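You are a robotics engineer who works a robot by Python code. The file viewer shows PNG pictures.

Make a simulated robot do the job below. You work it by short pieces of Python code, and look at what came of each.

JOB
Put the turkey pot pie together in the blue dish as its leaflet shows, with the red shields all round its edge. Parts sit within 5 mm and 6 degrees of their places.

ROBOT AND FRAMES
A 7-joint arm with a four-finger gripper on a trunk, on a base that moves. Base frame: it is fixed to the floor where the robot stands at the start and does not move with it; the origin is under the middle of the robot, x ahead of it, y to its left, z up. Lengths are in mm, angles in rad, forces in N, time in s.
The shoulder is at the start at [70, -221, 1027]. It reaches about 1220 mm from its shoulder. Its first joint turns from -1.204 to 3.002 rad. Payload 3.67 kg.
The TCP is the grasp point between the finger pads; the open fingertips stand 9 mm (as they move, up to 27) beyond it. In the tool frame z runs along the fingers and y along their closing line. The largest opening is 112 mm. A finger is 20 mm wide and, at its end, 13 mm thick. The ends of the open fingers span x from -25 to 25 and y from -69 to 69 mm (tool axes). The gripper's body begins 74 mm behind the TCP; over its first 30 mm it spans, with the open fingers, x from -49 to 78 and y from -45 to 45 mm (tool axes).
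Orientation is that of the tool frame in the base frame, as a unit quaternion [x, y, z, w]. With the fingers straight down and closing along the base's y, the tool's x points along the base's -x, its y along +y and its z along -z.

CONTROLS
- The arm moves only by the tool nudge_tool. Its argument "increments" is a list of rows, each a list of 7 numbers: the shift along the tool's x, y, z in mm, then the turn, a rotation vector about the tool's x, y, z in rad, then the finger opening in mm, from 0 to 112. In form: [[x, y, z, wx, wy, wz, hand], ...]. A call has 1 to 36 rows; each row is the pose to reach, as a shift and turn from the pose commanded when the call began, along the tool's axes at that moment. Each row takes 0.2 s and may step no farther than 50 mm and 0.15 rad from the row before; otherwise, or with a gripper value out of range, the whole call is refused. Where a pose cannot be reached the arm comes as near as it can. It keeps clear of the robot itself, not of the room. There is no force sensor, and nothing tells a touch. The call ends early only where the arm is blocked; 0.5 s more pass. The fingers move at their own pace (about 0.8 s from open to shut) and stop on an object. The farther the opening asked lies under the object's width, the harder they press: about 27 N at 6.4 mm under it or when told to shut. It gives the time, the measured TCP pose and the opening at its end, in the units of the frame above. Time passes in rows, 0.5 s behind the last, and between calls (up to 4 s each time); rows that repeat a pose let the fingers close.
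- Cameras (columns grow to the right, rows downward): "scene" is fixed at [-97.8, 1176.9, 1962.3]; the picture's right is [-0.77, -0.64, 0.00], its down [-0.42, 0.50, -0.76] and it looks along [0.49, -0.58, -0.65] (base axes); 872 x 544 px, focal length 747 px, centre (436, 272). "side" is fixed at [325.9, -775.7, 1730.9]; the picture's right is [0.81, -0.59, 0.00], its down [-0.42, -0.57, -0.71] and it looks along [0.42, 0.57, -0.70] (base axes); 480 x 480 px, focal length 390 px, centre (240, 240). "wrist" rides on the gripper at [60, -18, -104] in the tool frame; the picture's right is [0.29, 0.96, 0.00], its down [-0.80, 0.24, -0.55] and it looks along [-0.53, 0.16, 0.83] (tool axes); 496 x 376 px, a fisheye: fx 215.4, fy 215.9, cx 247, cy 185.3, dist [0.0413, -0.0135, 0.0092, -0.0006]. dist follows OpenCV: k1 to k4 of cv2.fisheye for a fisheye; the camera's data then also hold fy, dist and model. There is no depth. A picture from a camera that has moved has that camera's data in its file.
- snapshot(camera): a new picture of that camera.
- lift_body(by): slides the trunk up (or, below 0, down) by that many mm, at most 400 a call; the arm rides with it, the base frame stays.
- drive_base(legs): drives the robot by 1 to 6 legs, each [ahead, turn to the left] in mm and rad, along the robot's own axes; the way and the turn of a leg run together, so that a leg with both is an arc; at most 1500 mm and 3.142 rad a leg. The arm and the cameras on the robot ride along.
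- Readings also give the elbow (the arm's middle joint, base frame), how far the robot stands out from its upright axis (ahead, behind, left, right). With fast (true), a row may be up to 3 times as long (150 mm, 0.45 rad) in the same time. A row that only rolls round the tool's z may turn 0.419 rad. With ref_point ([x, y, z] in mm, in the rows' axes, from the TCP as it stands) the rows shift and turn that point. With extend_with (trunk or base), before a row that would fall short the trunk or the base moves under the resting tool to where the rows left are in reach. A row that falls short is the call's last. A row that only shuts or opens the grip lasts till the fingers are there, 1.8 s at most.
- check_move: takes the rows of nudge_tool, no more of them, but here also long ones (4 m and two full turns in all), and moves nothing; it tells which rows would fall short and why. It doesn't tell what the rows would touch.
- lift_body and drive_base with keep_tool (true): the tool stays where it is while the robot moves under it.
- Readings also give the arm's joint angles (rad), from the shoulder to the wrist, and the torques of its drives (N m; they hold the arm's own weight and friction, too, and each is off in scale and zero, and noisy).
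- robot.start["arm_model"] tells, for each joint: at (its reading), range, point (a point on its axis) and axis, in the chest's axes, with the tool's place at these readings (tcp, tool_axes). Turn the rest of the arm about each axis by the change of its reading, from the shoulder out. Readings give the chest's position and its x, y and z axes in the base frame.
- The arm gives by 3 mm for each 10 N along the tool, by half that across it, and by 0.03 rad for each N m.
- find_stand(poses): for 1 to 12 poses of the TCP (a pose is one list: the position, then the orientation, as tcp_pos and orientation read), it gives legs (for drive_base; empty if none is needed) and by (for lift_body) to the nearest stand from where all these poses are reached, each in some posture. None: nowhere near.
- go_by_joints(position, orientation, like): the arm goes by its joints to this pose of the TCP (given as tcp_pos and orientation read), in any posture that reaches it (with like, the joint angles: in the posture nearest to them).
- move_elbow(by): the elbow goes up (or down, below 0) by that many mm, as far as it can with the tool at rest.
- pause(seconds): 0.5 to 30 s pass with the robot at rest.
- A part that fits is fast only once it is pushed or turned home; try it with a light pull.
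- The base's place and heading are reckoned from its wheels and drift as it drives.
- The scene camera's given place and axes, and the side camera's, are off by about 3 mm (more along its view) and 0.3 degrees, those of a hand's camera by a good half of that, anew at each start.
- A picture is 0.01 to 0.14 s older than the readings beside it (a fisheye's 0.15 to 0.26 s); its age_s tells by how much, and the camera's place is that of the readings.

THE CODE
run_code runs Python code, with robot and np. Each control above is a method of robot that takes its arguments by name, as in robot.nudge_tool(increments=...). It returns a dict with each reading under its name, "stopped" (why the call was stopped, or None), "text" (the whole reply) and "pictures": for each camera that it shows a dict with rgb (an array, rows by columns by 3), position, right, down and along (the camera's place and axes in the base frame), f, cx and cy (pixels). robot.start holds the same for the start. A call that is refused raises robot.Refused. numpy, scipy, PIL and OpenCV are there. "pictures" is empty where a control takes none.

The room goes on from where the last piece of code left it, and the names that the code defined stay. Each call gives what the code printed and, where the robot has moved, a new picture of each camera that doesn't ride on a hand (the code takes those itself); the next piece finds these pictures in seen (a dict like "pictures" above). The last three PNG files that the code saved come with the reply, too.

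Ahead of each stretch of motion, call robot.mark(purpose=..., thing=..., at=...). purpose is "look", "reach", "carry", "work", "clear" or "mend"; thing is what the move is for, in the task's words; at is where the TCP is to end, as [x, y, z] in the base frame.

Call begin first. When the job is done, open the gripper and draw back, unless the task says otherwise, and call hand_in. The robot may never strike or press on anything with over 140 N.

Request:
begin()

```text
The code runs in /workdir/runs/start0.
clock: 0.0
tcp_pos: [582.1, -66.6, 1152.6]
orientation: [0.0, 1.0, 0.0, 0.0]
finger_gap: 111.9
joint angles: [2.96, 0.199, 0.496, 1.909, -0.283, -1.178, 0.579]
joint torques: [25.58, 4.47, 3.18, -12.07, 0.05, -0.22, -0.07]
elbow: [193.7, -307.4, 1525.2]
trunk travel left (down, up): [-475.0, 365.0]
robot x, y, heading: [0.2, 2.7, -0.0]
stands out: [647.0, 280.0, 300.0, 390.0]
chest position: [0.1, -0.3, 1027.3]
chest axes: [[1.0, 0.0, -0.0001], [0.0, 1.0, 0.0003], [0.0001, -0.0003, 1.0]]
at 0 s; pictures: scene, side
```

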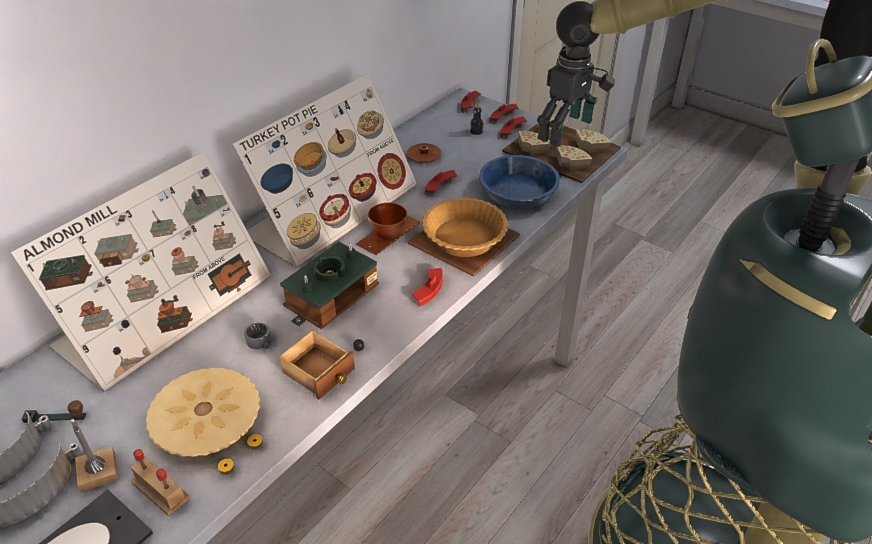

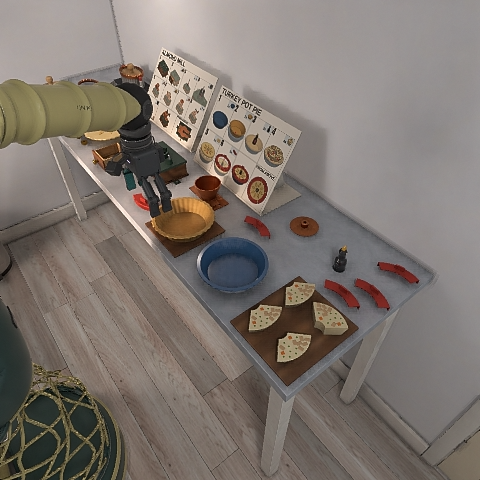

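```python
from PIL import Image
import cv2, os
print(robot.start.keys())
print(robot.start['arm_model'])
P=robot.start['pictures']
for k,v in P.items():
    print(k,{a:b for a,b in v.items() if a!='rgb'})
def crop(pic,box,s,name):
    im=Image.fromarray(pic['rgb']).crop(box)
    im=im.resize((im.width*s,im.height*s),Image.BICUBIC); im.save(name)
crop(P['scene'],(220,60,430,280),5,'a.png')
w=robot.snapshot(camera='wrist')
print(w['text'])
W=w['pictures']['wrist']
print({a:b for a,b in W.items() if a!='rgb'})
crop(W,(0,0,496,376),2,'b.png')
crop(P['side'],(130,60,450,400),3,'c.png')
```

```text
dict_keys(['stopped', 'text', 'clock', 'tcp_pos', 'orientation', 'finger_gap', 'joint angles', 'joint torques', 'elbow', 'trunk travel left (down, up)', 'robot x, y, heading', 'stands out', 'chest position', 'chest axes', 'pictures', 'arm_model'])
{'at': [2.96008, 0.19914, 0.49655, 1.90869, -0.28309, -1.17827, 0.57962], 'range': [[-1.15192, 2.96706], [-0.40143, 2.56563], [-2.56563, 2.56563], [0.03491, 2.51327], [-2.86234, 2.86234], [-2.00713, 2.00713], [-3.00197, 3.00197]], 'point': [[69.9, -135.9, 0.1], [69.9, -221.2, 0.2], [97.5, -252.0, 150.6], [194.1, -306.9, 499.1], [329.7, -230.3, 472.9], [582.1, -65.1, 348.2], [582.1, -65.2, 293.2]], 'axis': [[0.0, -1.0, 0.0003], [0.9836, 0.0, -0.1805], [0.1769, -0.1976, 0.9642], [-0.4371, 0.862, 0.2568], [0.7733, 0.506, -0.3821], [0.548, -0.8365, 0.0013], [0.0011, -0.0009, -1.0]], 'slides': [False, False, False, False, False, False, False], 'tcp': [582.3, -65.3, 126.7], 'tool_axes': [[-1.0, -0.0004, -0.0011], [-0.0004, 1.0, -0.0009], [0.0011, -0.0009, -1.0]]}
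scene {'position': array([ -97.8, 1176.9, 1962.3]), 'right': array([-0.7672, -0.6414,  0.    ]), 'down': array([-0.4196,  0.5019, -0.7563]), 'along': array([ 0.4851, -0.5803, -0.6542]), 'f': 747.3, 'cx': 436.0, 'cy': 272.0, 'age_s': 0.066}
wrist {'position': array([ 524.5,  -83.9, 1257.2]), 'right': array([-2.875e-01,  9.578e-01, -3.000e-04]), 'down': array([0.7968, 0.2393, 0.5548]), 'along': array([ 0.5314,  0.1593, -0.832 ]), 'f': 215.4, 'cx': 247.0, 'cy': 185.3, 'fy': 215.9, 'dist': array([ 0.0413, -0.0135,  0.0092, -0.0006]), 'model': 'fisheye', 'age_s': 0.184}
side {'position': array([ 325.9, -775.7, 1730.9]), 'right': array([ 0.8057, -0.5923,  0.    ]), 'down': array([-0.4164, -0.5666, -0.711 ]), 'along': array([ 0.4211,  0.5729, -0.7032]), 'f': 389.6, 'cx': 240.0, 'cy': 240.0, 'age_s': 0.068}
taken
{'position': array([ 524.5,  -83.9, 1257.2]), 'right': array([-2.875e-01,  9.578e-01, -3.000e-04]), 'down': array([0.7968, 0.2393, 0.5548]), 'along': array([ 0.5314,  0.1593, -0.832 ]), 'f': 215.4, 'cx': 247.0, 'cy': 185.3, 'fy': 215.9, 'dist': array([ 0.0413, -0.0135,  0.0092, -0.0006]), 'model': 'fisheye', 'age_s': 0.184}
at 0 s; pictures: a.png, b.png, c.png
```

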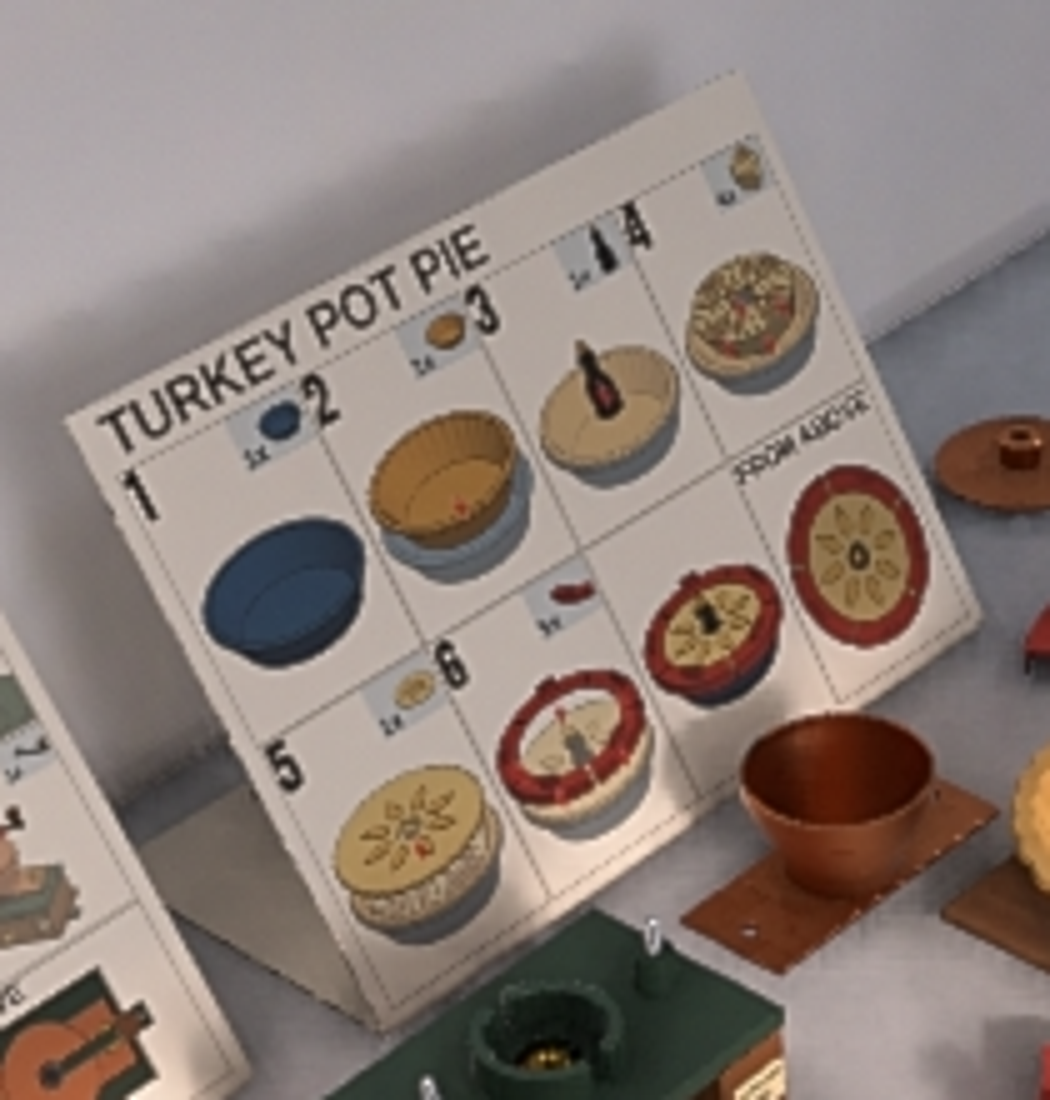

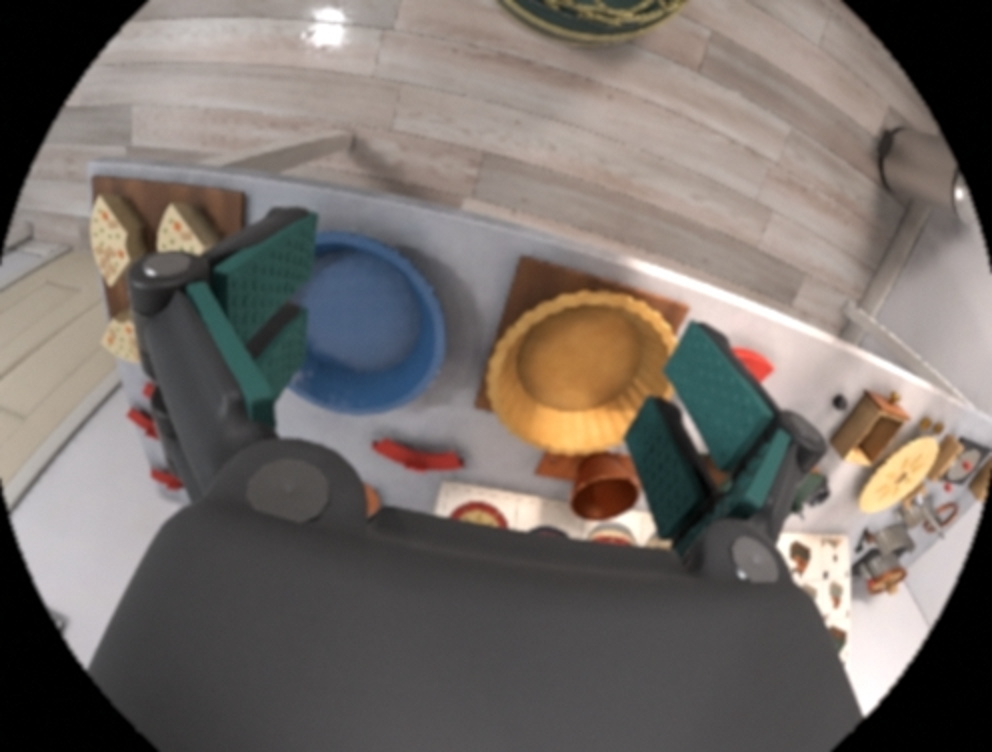

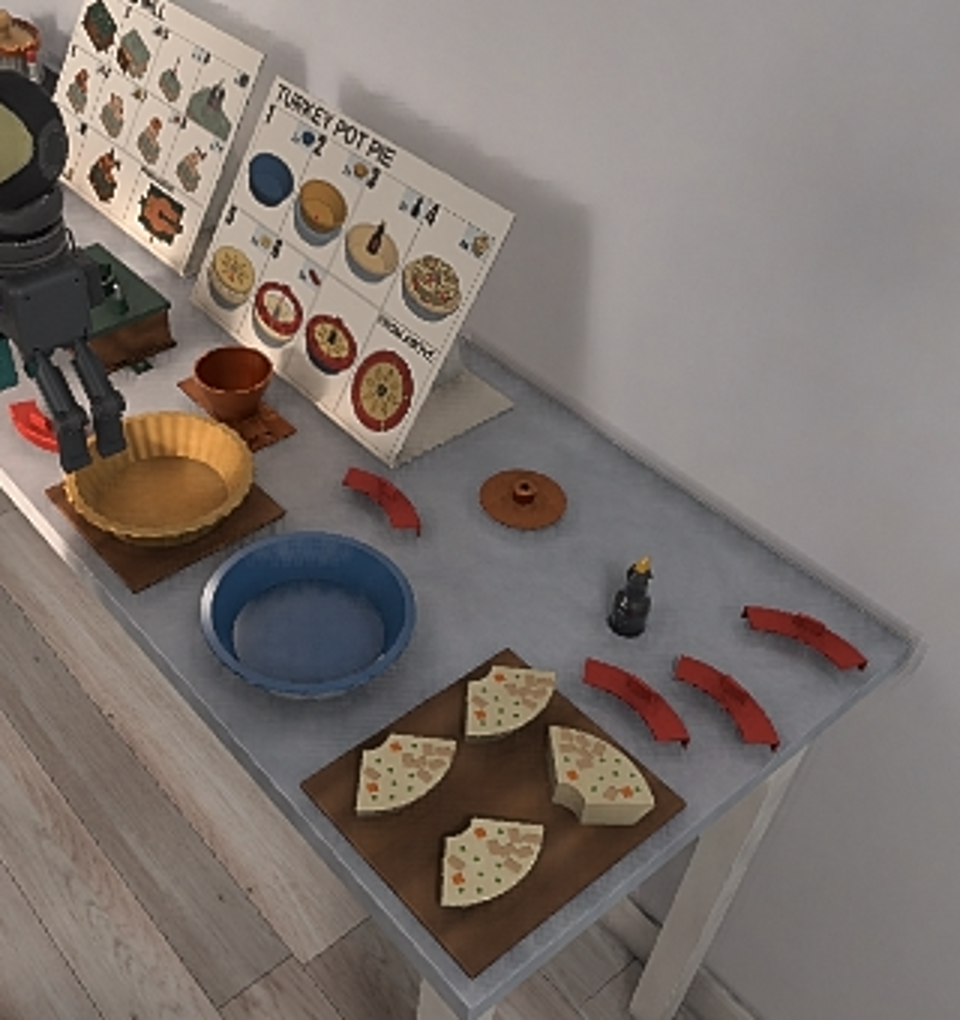

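```python
src=np.float32([[220+67/5,60+415/5],[220+738/5,60+69/5],[220+985/5,60+622/5],[220+382/5,60+1030/5]])-0.5
dst=np.float32([[0,0],[1400,0],[1400,1000],[0,1000]])
Hm=cv2.getPerspectiveTransform(src,dst)
Image.fromarray(cv2.warpPerspective(P['scene']['rgb'],Hm,(1400,1000),flags=cv2.INTER_LANCZOS4)).save('a.png')
crop(P['scene'],(390,70,640,320),5,'b.png')
crop(P['scene'],(100,300,400,544),4,'c.png')
```

```text
at 0 s; pictures: a.png, b.png, c.png
```

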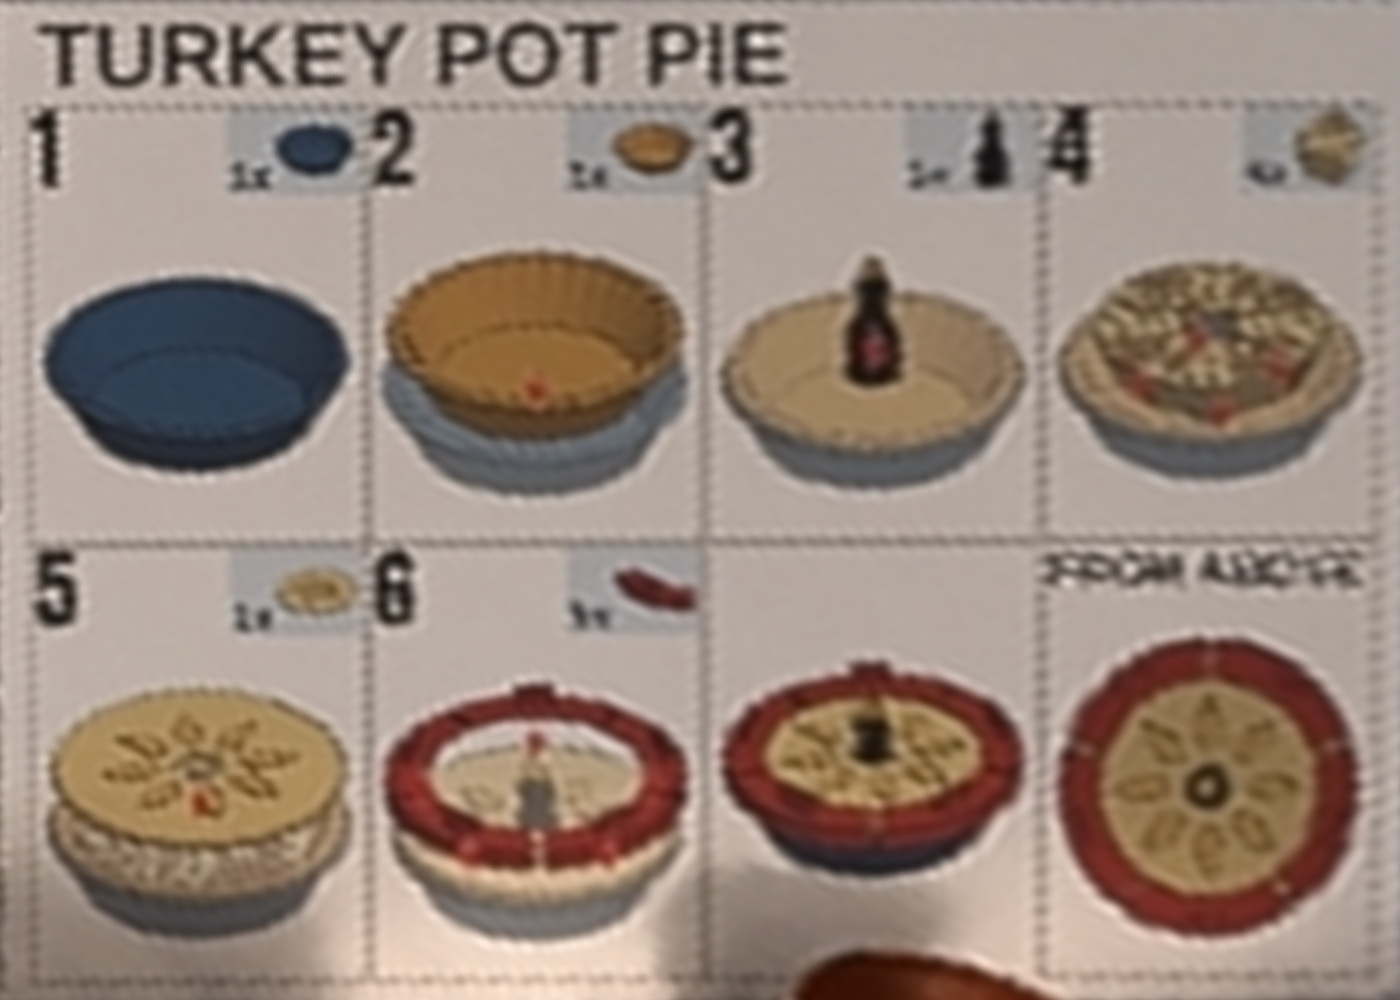

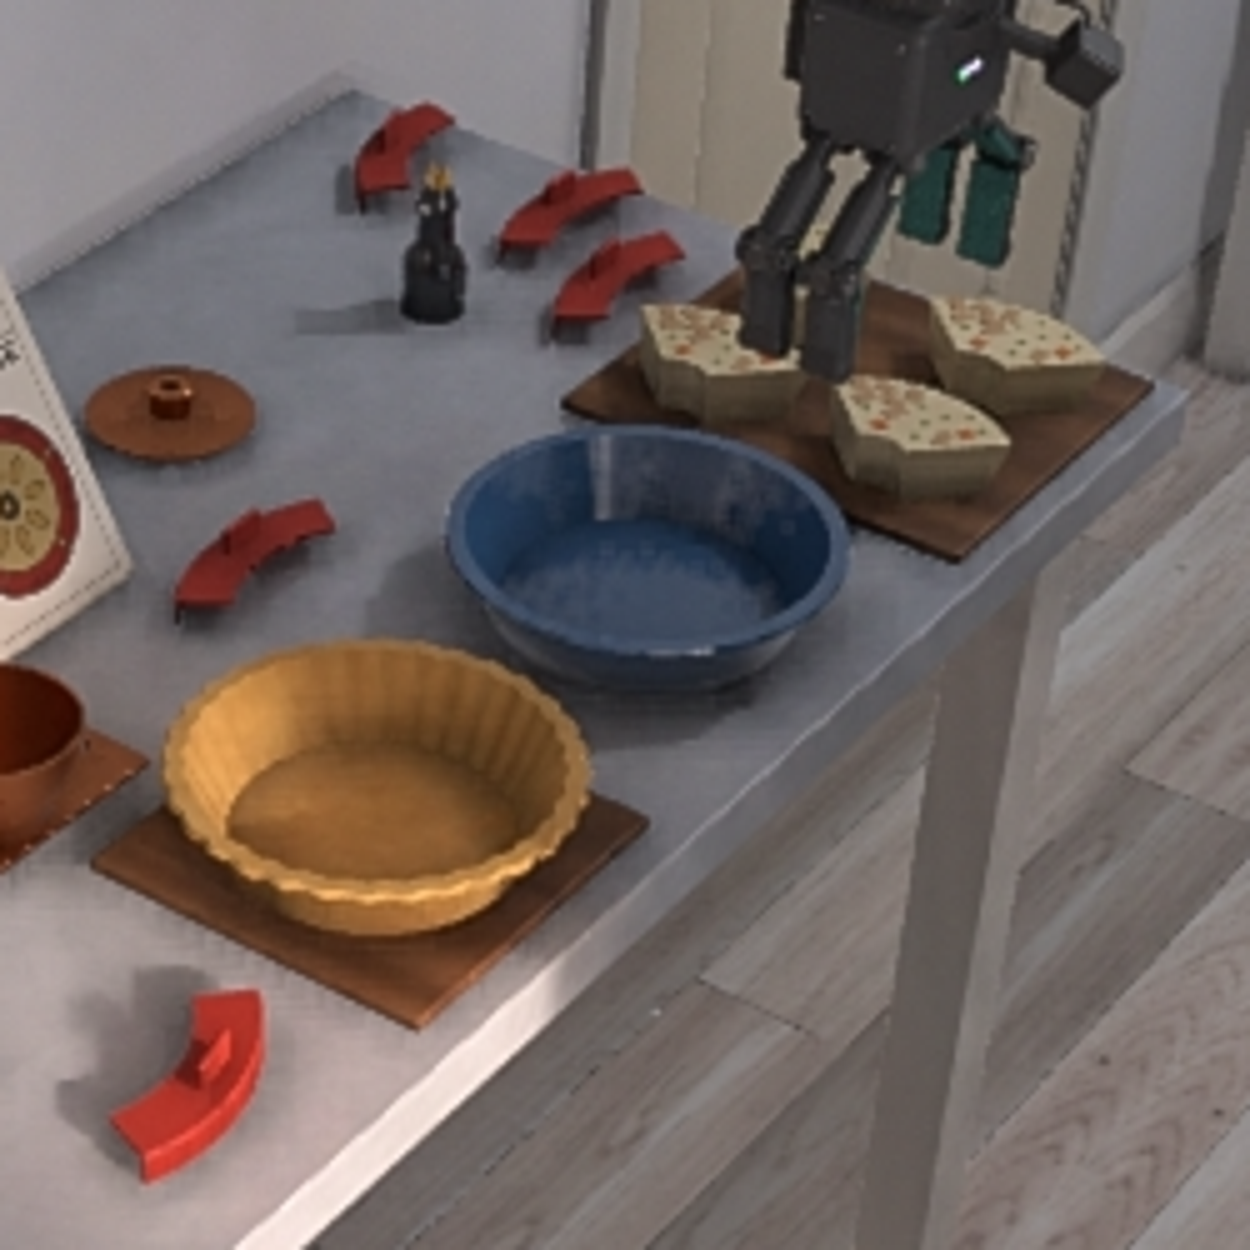

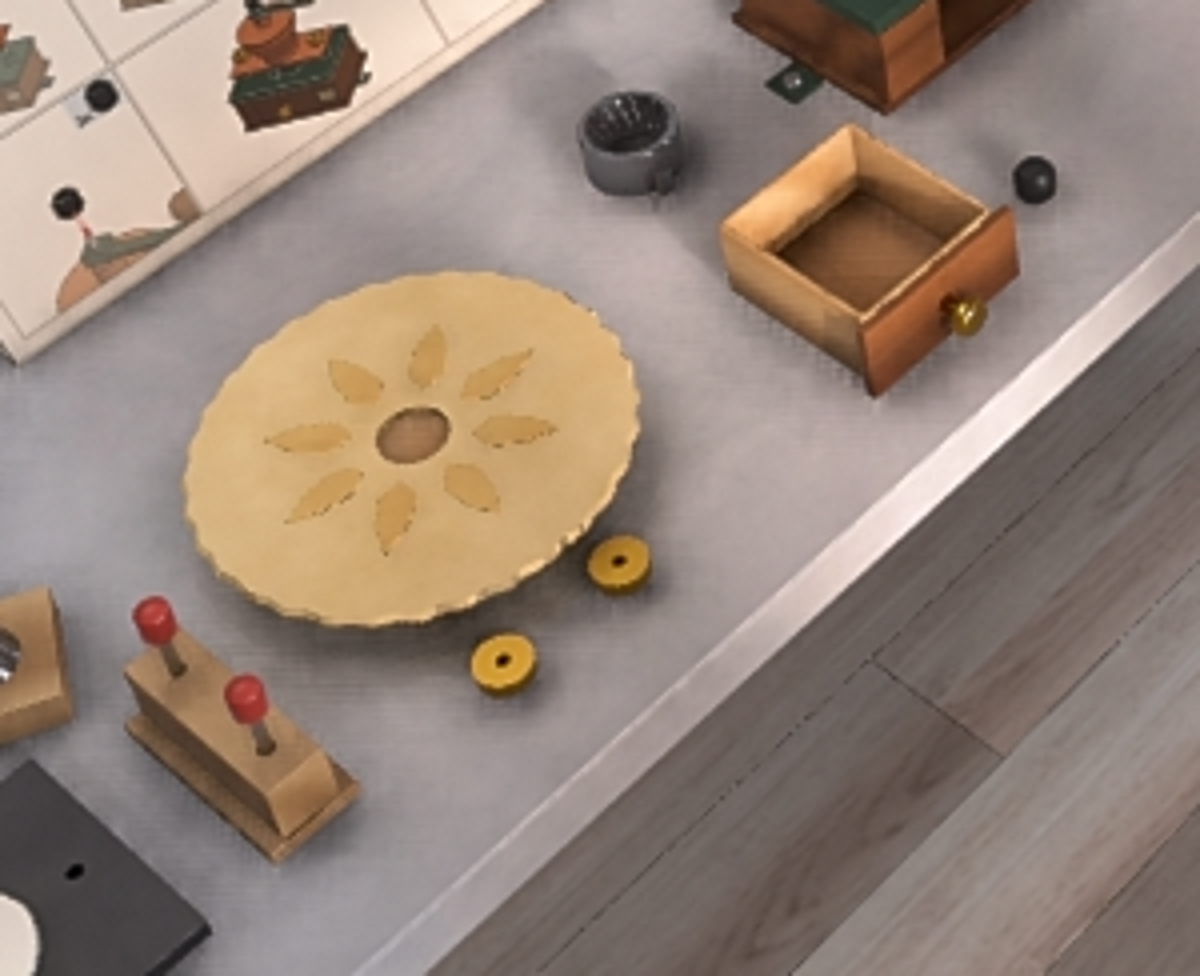

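```python
from scipy.spatial.transform import Rotation as Rot
from scipy.optimize import least_squares
from PIL import ImageDraw
np.set_printoptions(precision=3,suppress=True,linewidth=150)
def Rc(c): return np.array([c['right'],c['down'],c['along']],float)
def proj(c,X):
    X=np.atleast_2d(np.array(X,float)); p=(X-c['position'])@Rc(c).T
    if c.get('model')=='fisheye':
        r=np.hypot(p[:,0],p[:,1])+1e-9; th=np.arctan2(r,p[:,2]); k=c['dist']
        td=th*(1+k[0]*th**2+k[1]*th**4+k[2]*th**6+k[3]*th**8)
        return np.c_[c['cx']+0.5+c['f']*td*p[:,0]/r, c['cy']+0.5+c['fy']*td*p[:,1]/r]
    return np.c_[c['cx']+c['f']*p[:,0]/p[:,2], c['cy']+c['f']*p[:,1]/p[:,2]]
def ray(c,uv):
    uv=np.atleast_2d(np.array(uv,float))
    if c.get('model')=='fisheye':
        x=(uv[:,0]-c['cx']-0.5)/c['f']; y=(uv[:,1]-c['cy']-0.5)/c['fy']; td=np.hypot(x,y)+1e-9; th=td.copy(); k=c['dist']
        for i in range(20):
            th-= (th*(1+k[0]*th**2+k[1]*th**4+k[2]*th**6+k[3]*th**8)-td)/(1+3*k[0]*th**2+5*k[1]*th**4+7*k[2]*th**6+9*k[3]*th**8)
        d=np.c_[np.sin(th)*x/td,np.sin(th)*y/td,np.cos(th)]
    else:
        d=np.c_[(uv[:,0]-c['cx'])/c['f'],(uv[:,1]-c['cy'])/c['f'],np.ones(len(uv))]
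    d=d@Rc(c); return d/np.linalg.norm(d,axis=1)[:,None]
def onz(c,uv,z):
    d=ray(c,uv); return c['position']+d*((z-c['position'][2])/d[:,2])[:,None]
def tri(*obs):
    A=np.zeros((3,3));b=np.zeros(3)
    for c,uv in obs:
        d=ray(c,uv)[0]; M=np.eye(3)-np.outer(d,d); A+=M; b+=M@c['position']
    X=np.linalg.solve(A,b)
    return X,[np.round(proj(c,X)[0]-uv,2) for c,uv in obs]
S0,D0,W0=P['scene'],P['side'],W
sb=lambda u,v:np.array([390+u/5,70+v/5]); dc=lambda u,v:np.array([130+u/3,60+v/3]); wb=lambda u,v:np.array([u/2,v/2])
for n,a,b in [('A',(562,402),(508,648)),('B',(955,556),(302,787)),('C',(1153,381),(473,971)),('bird',(438,165),(643,556)),('cb1',(650,820),(135,588)),('cb2',(418,1023),(46,490)),('knob',(171,385),(524,487)),('leafL',(132,578),(393,463))]:
    print(n,tri((S0,sb(*a)),(D0,dc(*b))))
print(tri((S0,sb(955,556)),(D0,dc(302,787)),(W0,wb(243,193))))
print(tri((S0,sb(1153,381)),(D0,dc(473,971)),(W0,wb(93,177))))
print(tri((S0,sb(650,820)),(D0,dc(135,588)),(W0,wb(521,257))))
print(tri((S0,sb(418,1023)),(D0,dc(46,490)),(W0,wb(690,306))))
crop(D0,(30,50,190,210),7,'a.png')
crop(D0,(215,230,435,400),6,'b.png')
crop(W0,(400,170,496,310),8,'c.png')
```

```text
A (array([ 892.75 , -294.652,  873.691]), [array([0.75, 0.78]), array([ 0.58, -0.82])])
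B (array([ 646.397, -304.184,  873.209]), [array([1.53, 1.13]), array([ 1.2 , -1.49])])
C (array([ 652.848, -517.111,  877.215]), [array([0.91, 0.63]), array([ 0.81, -1.08])])
bird (array([1012.897, -334.38 ,  959.442]), [array([0.68, 0.88]), array([ 0.6 , -0.88])])
cb1 (array([641.813, -18.341, 876.269]), [array([0.44, 0.33]), array([ 0.27, -0.33])])
cb2 (array([636.48 , 167.05 , 875.904]), [array([0.55, 0.43]), array([ 0.29, -0.36])])
knob (array([1048.338, -147.713,  891.499]), [array([0.84, 1.05]), array([ 0.6 , -0.92])])
leafL (array([968.731, -19.378, 871.87 ]), [array([-0.18, -0.26]), array([-0.16,  0.22])])
(array([ 645.482, -302.916,  872.272]), [array([1.53, 1.77]), array([ 0.63, -1.45]), array([-1.05,  0.96])])
(array([ 652.428, -515.764,  874.538]), [array([0.65, 1.72]), array([ 0.18, -0.9 ]), array([-1.45,  1.  ])])
(array([641.432, -21.044, 875.775]), [array([1.22, 0.02]), array([0.62, 0.37]), array([1.45, 1.2 ])])
(array([636.024, 164.251, 873.94 ]), [array([1.45, 0.54]), array([0.65, 0.61]), array([1.31, 1.8 ])])
at 0 s; pictures: a.png, b.png, c.png
```

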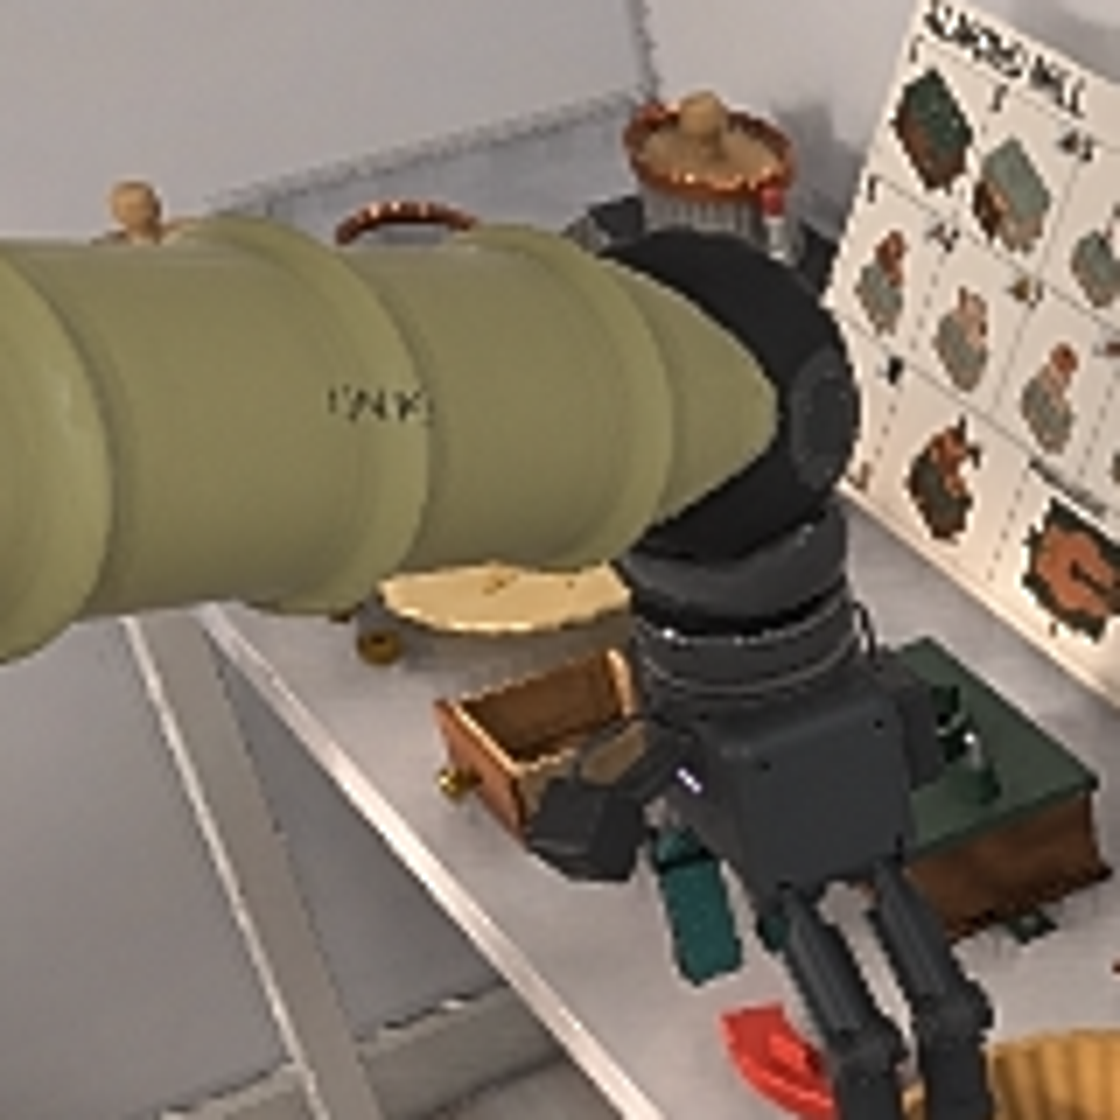

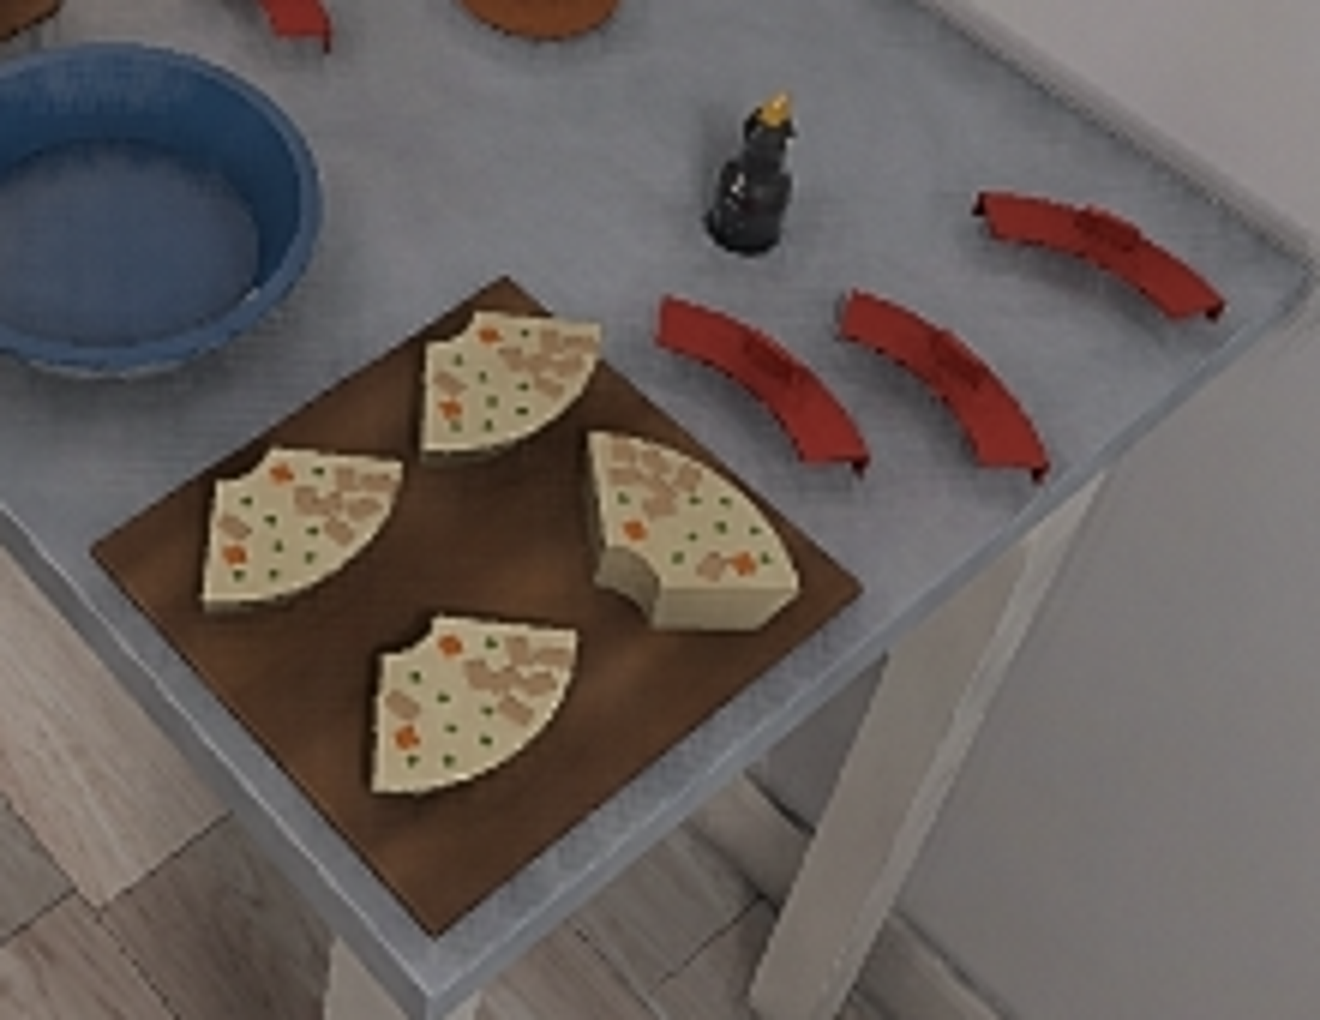

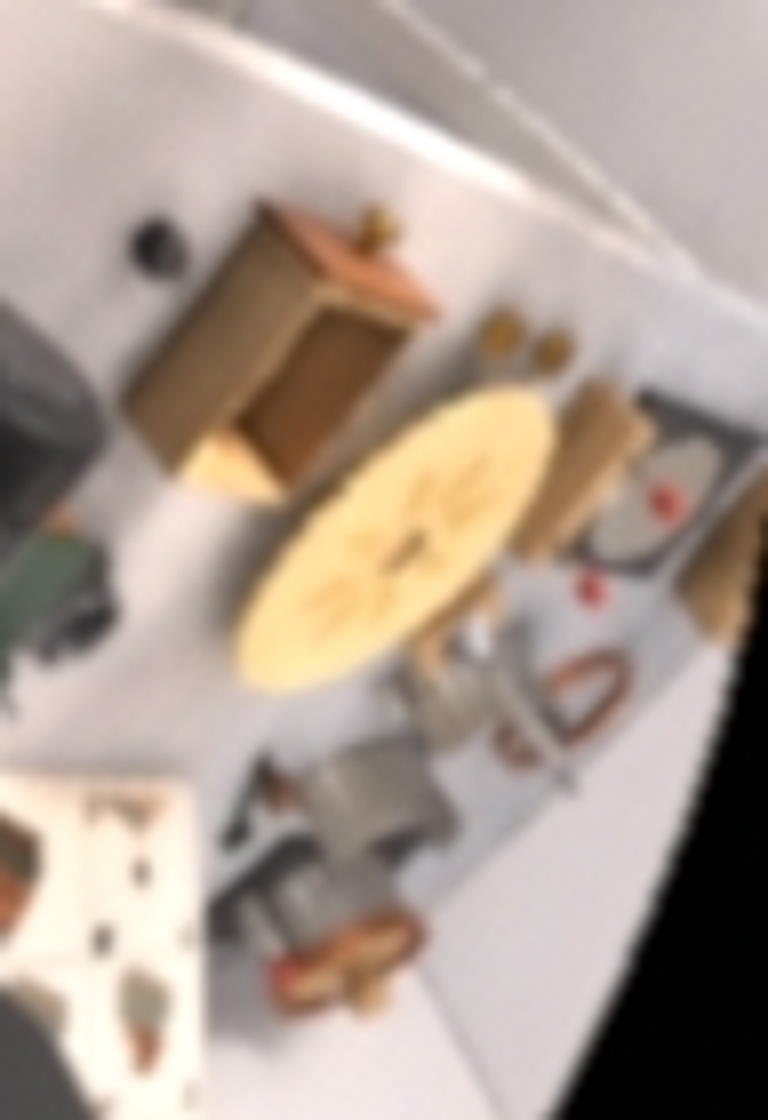

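```python
def ortho(c,x0,x1,y0,y1,z,s=3,grid=20):
    # image: up=+x, left=+y
    xs=x1-(np.arange(int((x1-x0)*s))+.5)/s; ys=y1-(np.arange(int((y1-y0)*s))+.5)/s
    X,Y=np.meshgrid(xs,ys,indexing='ij')
    uv=proj(c,np.c_[X.ravel(),Y.ravel(),np.full(X.size,z)])-0.5
    im=cv2.remap(c['rgb'],uv[:,0].reshape(X.shape).astype('f4'),uv[:,1].reshape(X.shape).astype('f4'),cv2.INTER_CUBIC)
    im=Image.fromarray(im); d=ImageDraw.Draw(im,'RGBA')
    if grid:
        for x in np.arange(np.ceil(x0/grid)*grid,x1,grid):
            d.line([(0,(x1-x)*s),(im.width,(x1-x)*s)],fill=(255,255,255,60)); d.text((2,(x1-x)*s),str(int(x)),fill=(255,255,0))
        for y in np.arange(np.ceil(y0/grid)*grid,y1,grid):
            d.line([((y1-y)*s,0),((y1-y)*s,im.height)],fill=(255,255,255,60)); d.text(((y1-y)*s+1,2),str(int(y)),fill=(255,255,0))
    return im
ortho(S0,600,1220,-560,340,920,1.6,50).save('a.png')
ortho(D0,600,1220,-560,340,920,1.6,50).save('b.png')
ortho(S0,560,1100,300,1000,910,1.8,50).save('c.png')
```

```text
at 0 s; pictures: a.png, b.png, c.png
```

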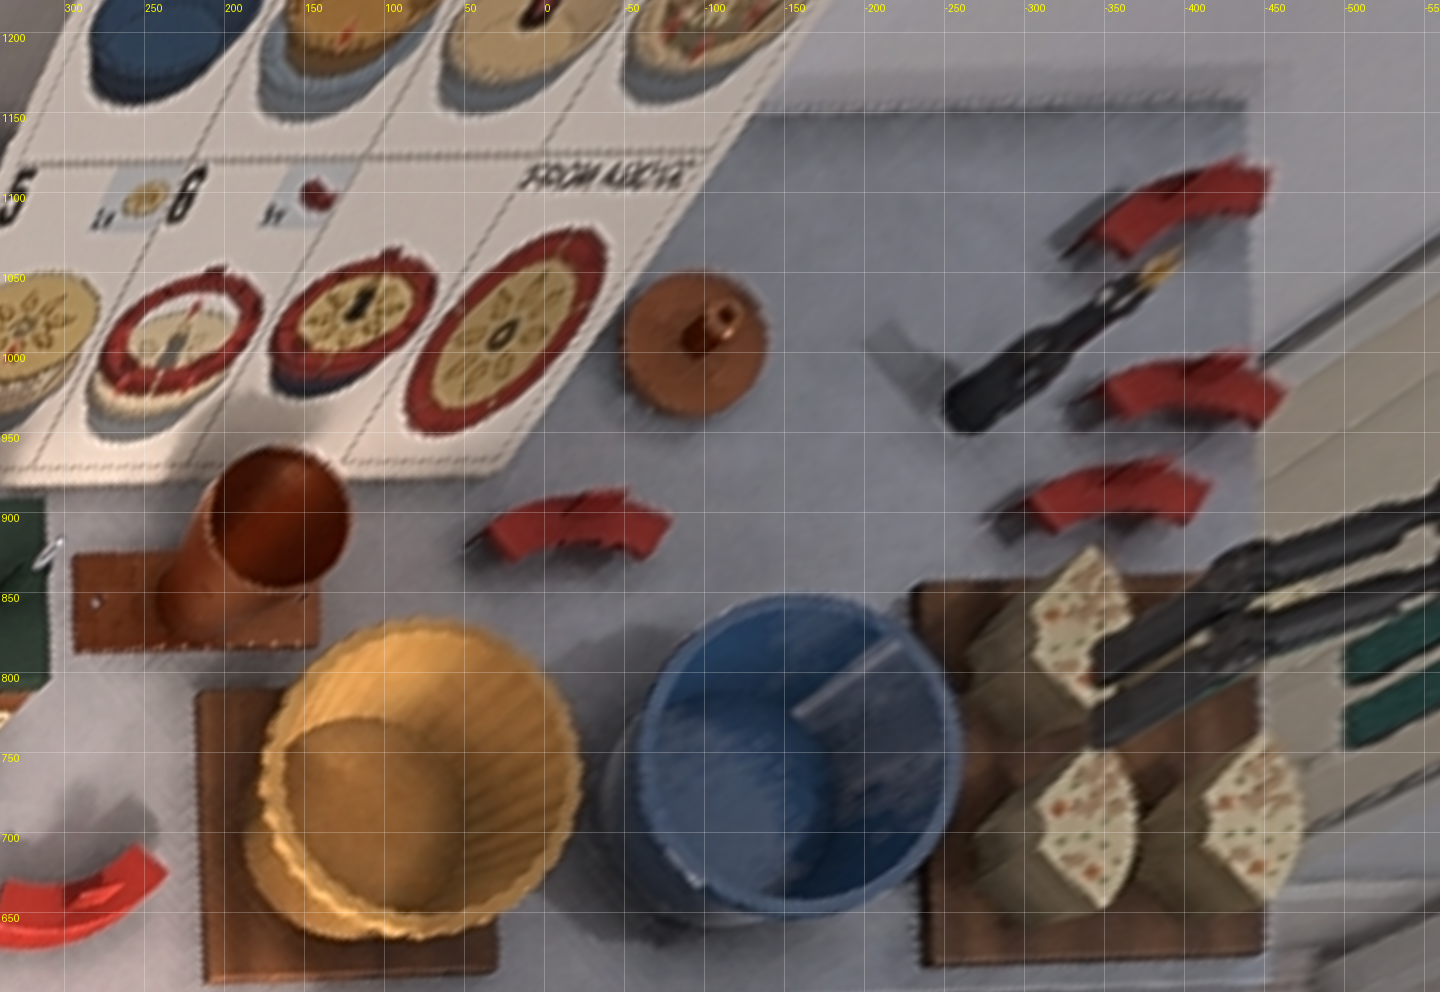

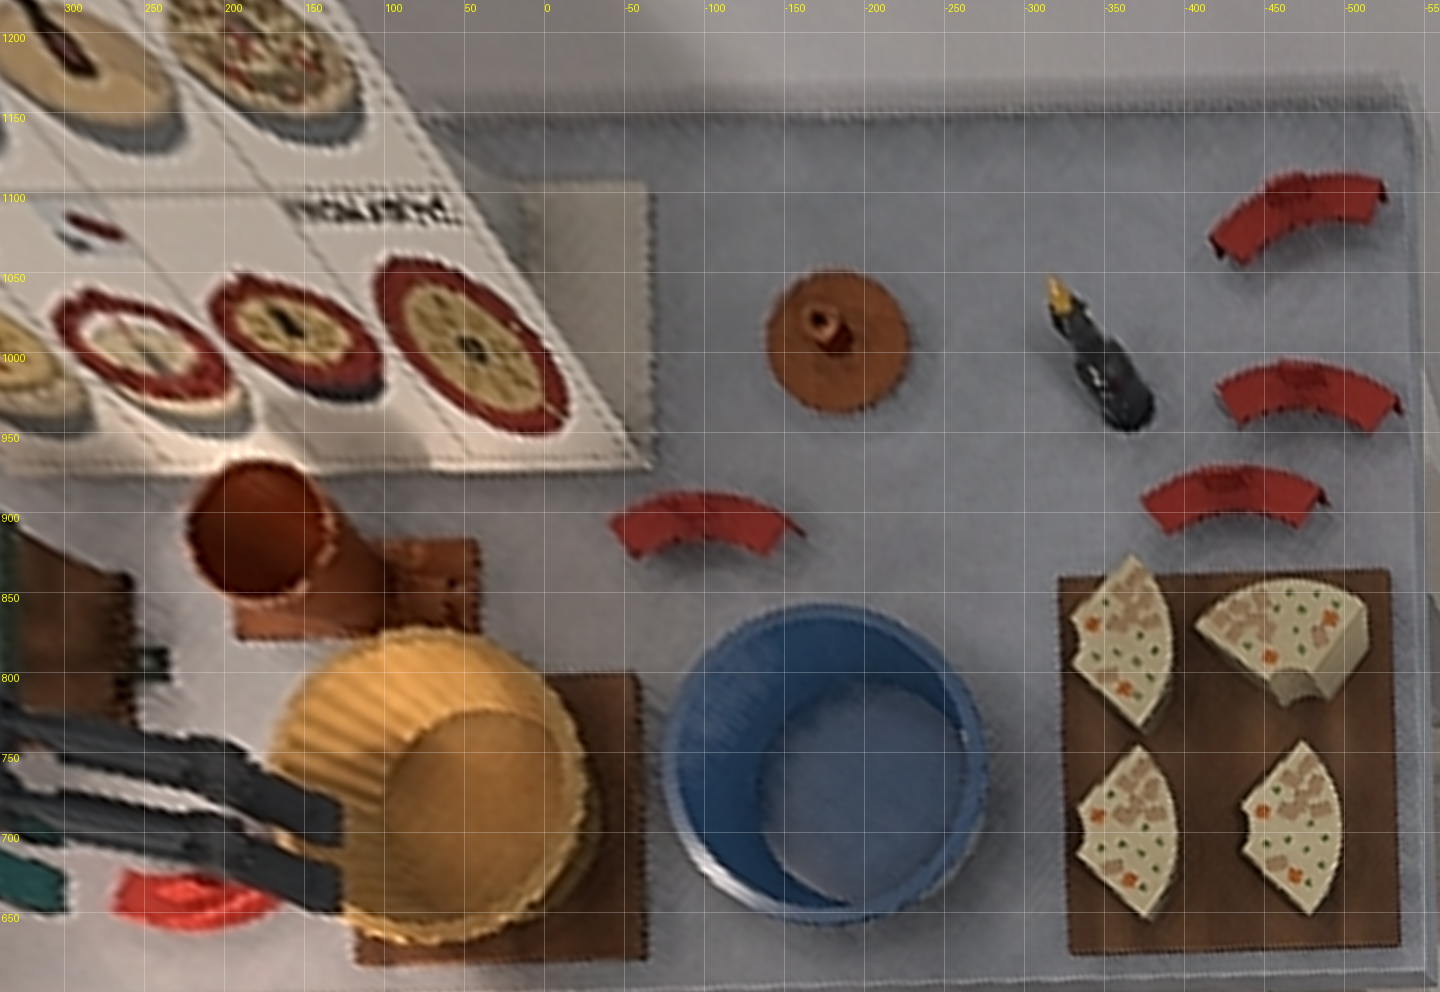

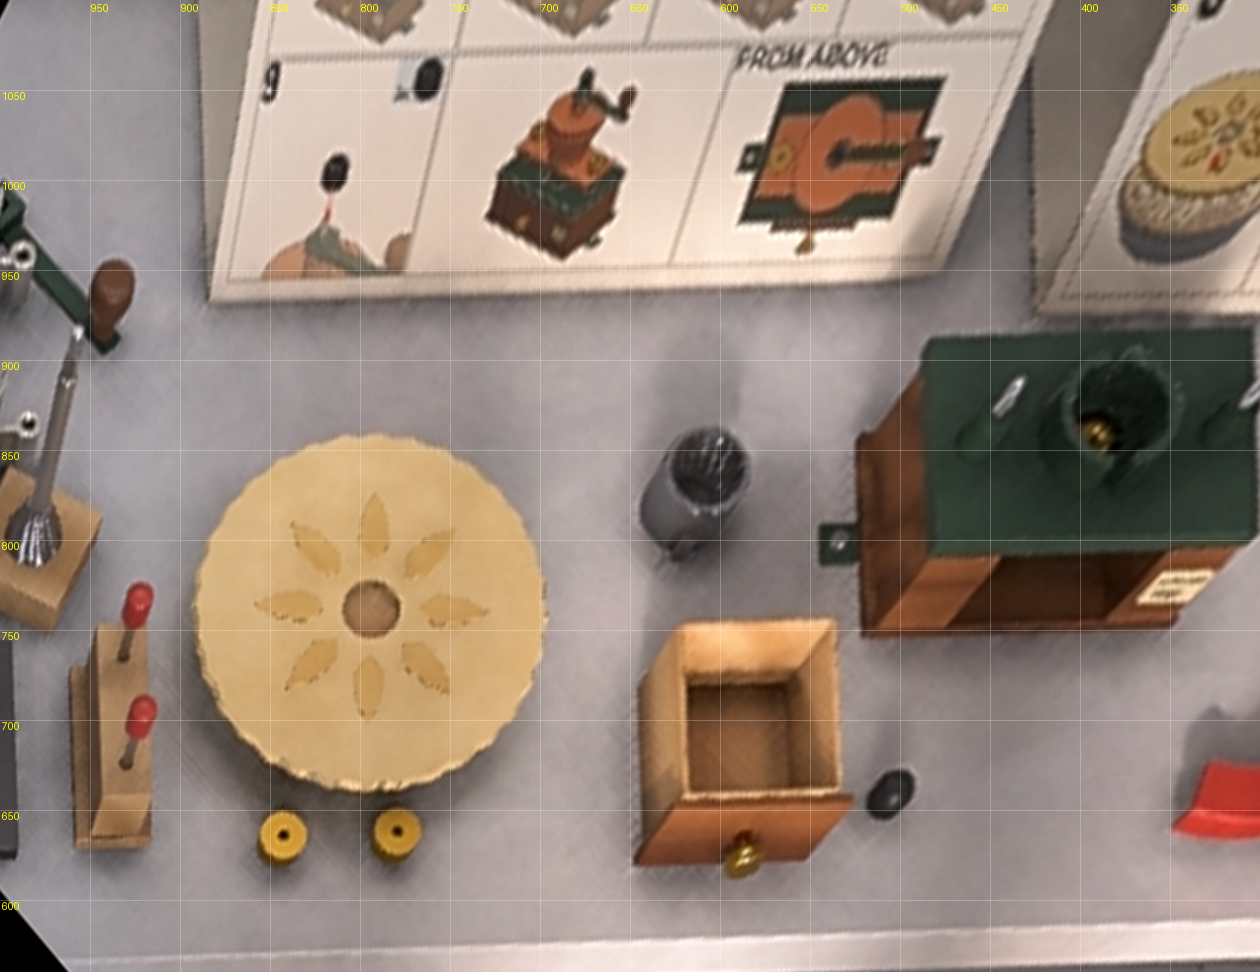

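```python
from scipy.ndimage import map_coordinates, gaussian_filter
def samp(img,uv):
    return np.stack([map_coordinates(img[...,k].astype(float),[uv[...,1]-.5,uv[...,0]-.5],order=1,mode='nearest') for k in range(img.shape[2])],-1)
def circ(x,y,z,r,a0=0,a1=360,n=90):
    a=np.radians(np.linspace(a0,a1,n)); return np.c_[x+r*np.cos(a),y+r*np.sin(a),np.full(n,float(z))]
def edges(c,X,k=2.5,minG=4,feat=None):
    uv=proj(c,X); t=np.gradient(uv,axis=0); t/=np.linalg.norm(t,axis=1)[:,None]+1e-9; n=np.c_[t[:,1],-t[:,0]]
    s=np.arange(-k-1,k+1.01,0.25)
    img=c['rgb'] if feat is None else feat(c['rgb'].astype(float))[...,None]
    pr=sum(samp(img,uv[:,None,:]+s[None,:,None]*n[:,None,:]+o*t[:,None,:]) for o in(-.7,0,.7))/3
    g=pr[:,6:]-pr[:,:-6]; g=np.linalg.norm(g,axis=2); ss=s[3:-3]
    g=gaussian_filter(g,(0,1.0))
    i=np.argmax(g[:,1:-1],1)+1; r=np.arange(len(i)); a,b,cc=g[r,i-1],g[r,i],g[r,i+1]
    off=ss[i]+0.25*np.clip(0.5*(a-cc)/(a-2*b+cc-1e-9),-1,1)
    ok=(b>minG)&(b>=a)&(b>=cc)
    return uv+off[:,None]*n,n,ok
def show(c,box,s,curves=(),pts=(),name=None,gain=1.0):
    im=Image.fromarray(np.clip(c['rgb']*gain,0,255).astype('u1')).crop(box); im=im.resize((im.width*s,im.height*s),Image.BICUBIC); d=ImageDraw.Draw(im)
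    cols=[(0,255,0),(255,0,255),(0,255,255),(255,255,0),(255,255,255),(255,128,0)]
    for i,X in enumerate(curves):
        uv=(proj(c,X)-box[:2])*s; d.line([tuple(p) for p in uv],fill=cols[i%6],width=1)
    for p in pts:
        u,v=(np.array(p)-box[:2])*s; d.ellipse([u-1.5,v-1.5,u+1.5,v+1.5],fill=(255,0,0))
    if name: im.save(name)
    return im
def autobox(c,X,m=10):
    uv=proj(c,X); h,w=c['rgb'].shape[:2]
    return (max(0,int(uv[:,0].min()-m)),max(0,int(uv[:,1].min()-m)),min(w,int(uv[:,0].max()+m)),min(h,int(uv[:,1].max()+m)))
def hcat(ims,name=None):
    H=max(i.height for i in ims); o=Image.new('RGB',(sum(i.width for i in ims),H)); x=0
    for i in ims: o.paste(i,(x,0)); x+=i.width
    if name:o.save(name)
    return o
def vcat(ims,name=None):
    Wd=max(i.width for i in ims); o=Image.new('RGB',(Wd,sum(i.height for i in ims))); y=0
    for i in ims: o.paste(i,(0,y)); y+=i.height
    if name:o.save(name)
    return o
def fitcurve(fn,p0,obs,ks=(3,2,1.5),prior=None,feat=None):
    # obs: list of (cam, selector(p)->curve) ; fn unused if selector given
    p=np.array(p0,float)
    for k in ks:
        E=[edges(c,g(p),k,feat=feat) for c,g in obs]
        def res(q):
            r=[(((proj(c,g(q))-e[0])*e[1]).sum(1))[e[2]] for (c,g),e in zip(obs,E)]
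            if prior is not None: r.append((q-p0)/np.array(prior))
            return np.concatenate(r)
        o=least_squares(res,p,loss='soft_l1',f_scale=0.3); p=o.x
    return p,np.median(np.abs(o.fun)),E
# single-camera fits at fixed z (x,y,r)
for nm,x,y,z,r,cams in [('dish',752,-168,913,100,[(S0,0,360),(D0,0,360),(W0,0,180)]),('crust',733,75,920,99,[(S0,0,360),(D0,-150,70),(W0,-180,60)]),('lid',762,794,910,98,[(S0,0,360),(W0,0,360)])]:
    for c,a0,a1 in cams:
        p,e,E=fitcurve(None,[x,y,r],[(c,lambda q:circ(q[0],q[1],z,q[2],a0,a1))],ks=(4,3,2,1.5))
        print(nm,z,p,e)
sh=lambda c,cv,s:show(c,autobox(c,np.vstack(cv)),s,cv)
vcat([sh(S0,[circ(733,76,920,99)],10).crop((0,0,1100,900)),show(S0,(415,190,520,270),10)],'a.png')
hcat([show(D0,(140,190,230,260),10)],'b.png')
show(W0,(230,120,360,240),9,name='c.png')
```

```text
dish 913 [ 753.48  -169.559  101.63 ] 0.21068920835646582
dish 913 [ 751.889 -169.055   96.011] 0.27471072565308097
dish 913 [ 744.68  -168.679   98.903] 0.23219658722696035
crust 920 [733.573  76.728  99.104] 0.24845705283215244
crust 920 [728.208  74.298  99.575] 0.17375394486425472
crust 920 [727.087  69.828  96.3  ] 0.2555650362956802
lid 910 [759.2   794.397  98.12 ] 0.3343223209150318
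lid 910 [766.695 762.938  77.56 ] 0.4162069678241819
at 0 s; pictures: a.png, b.png, c.png
```

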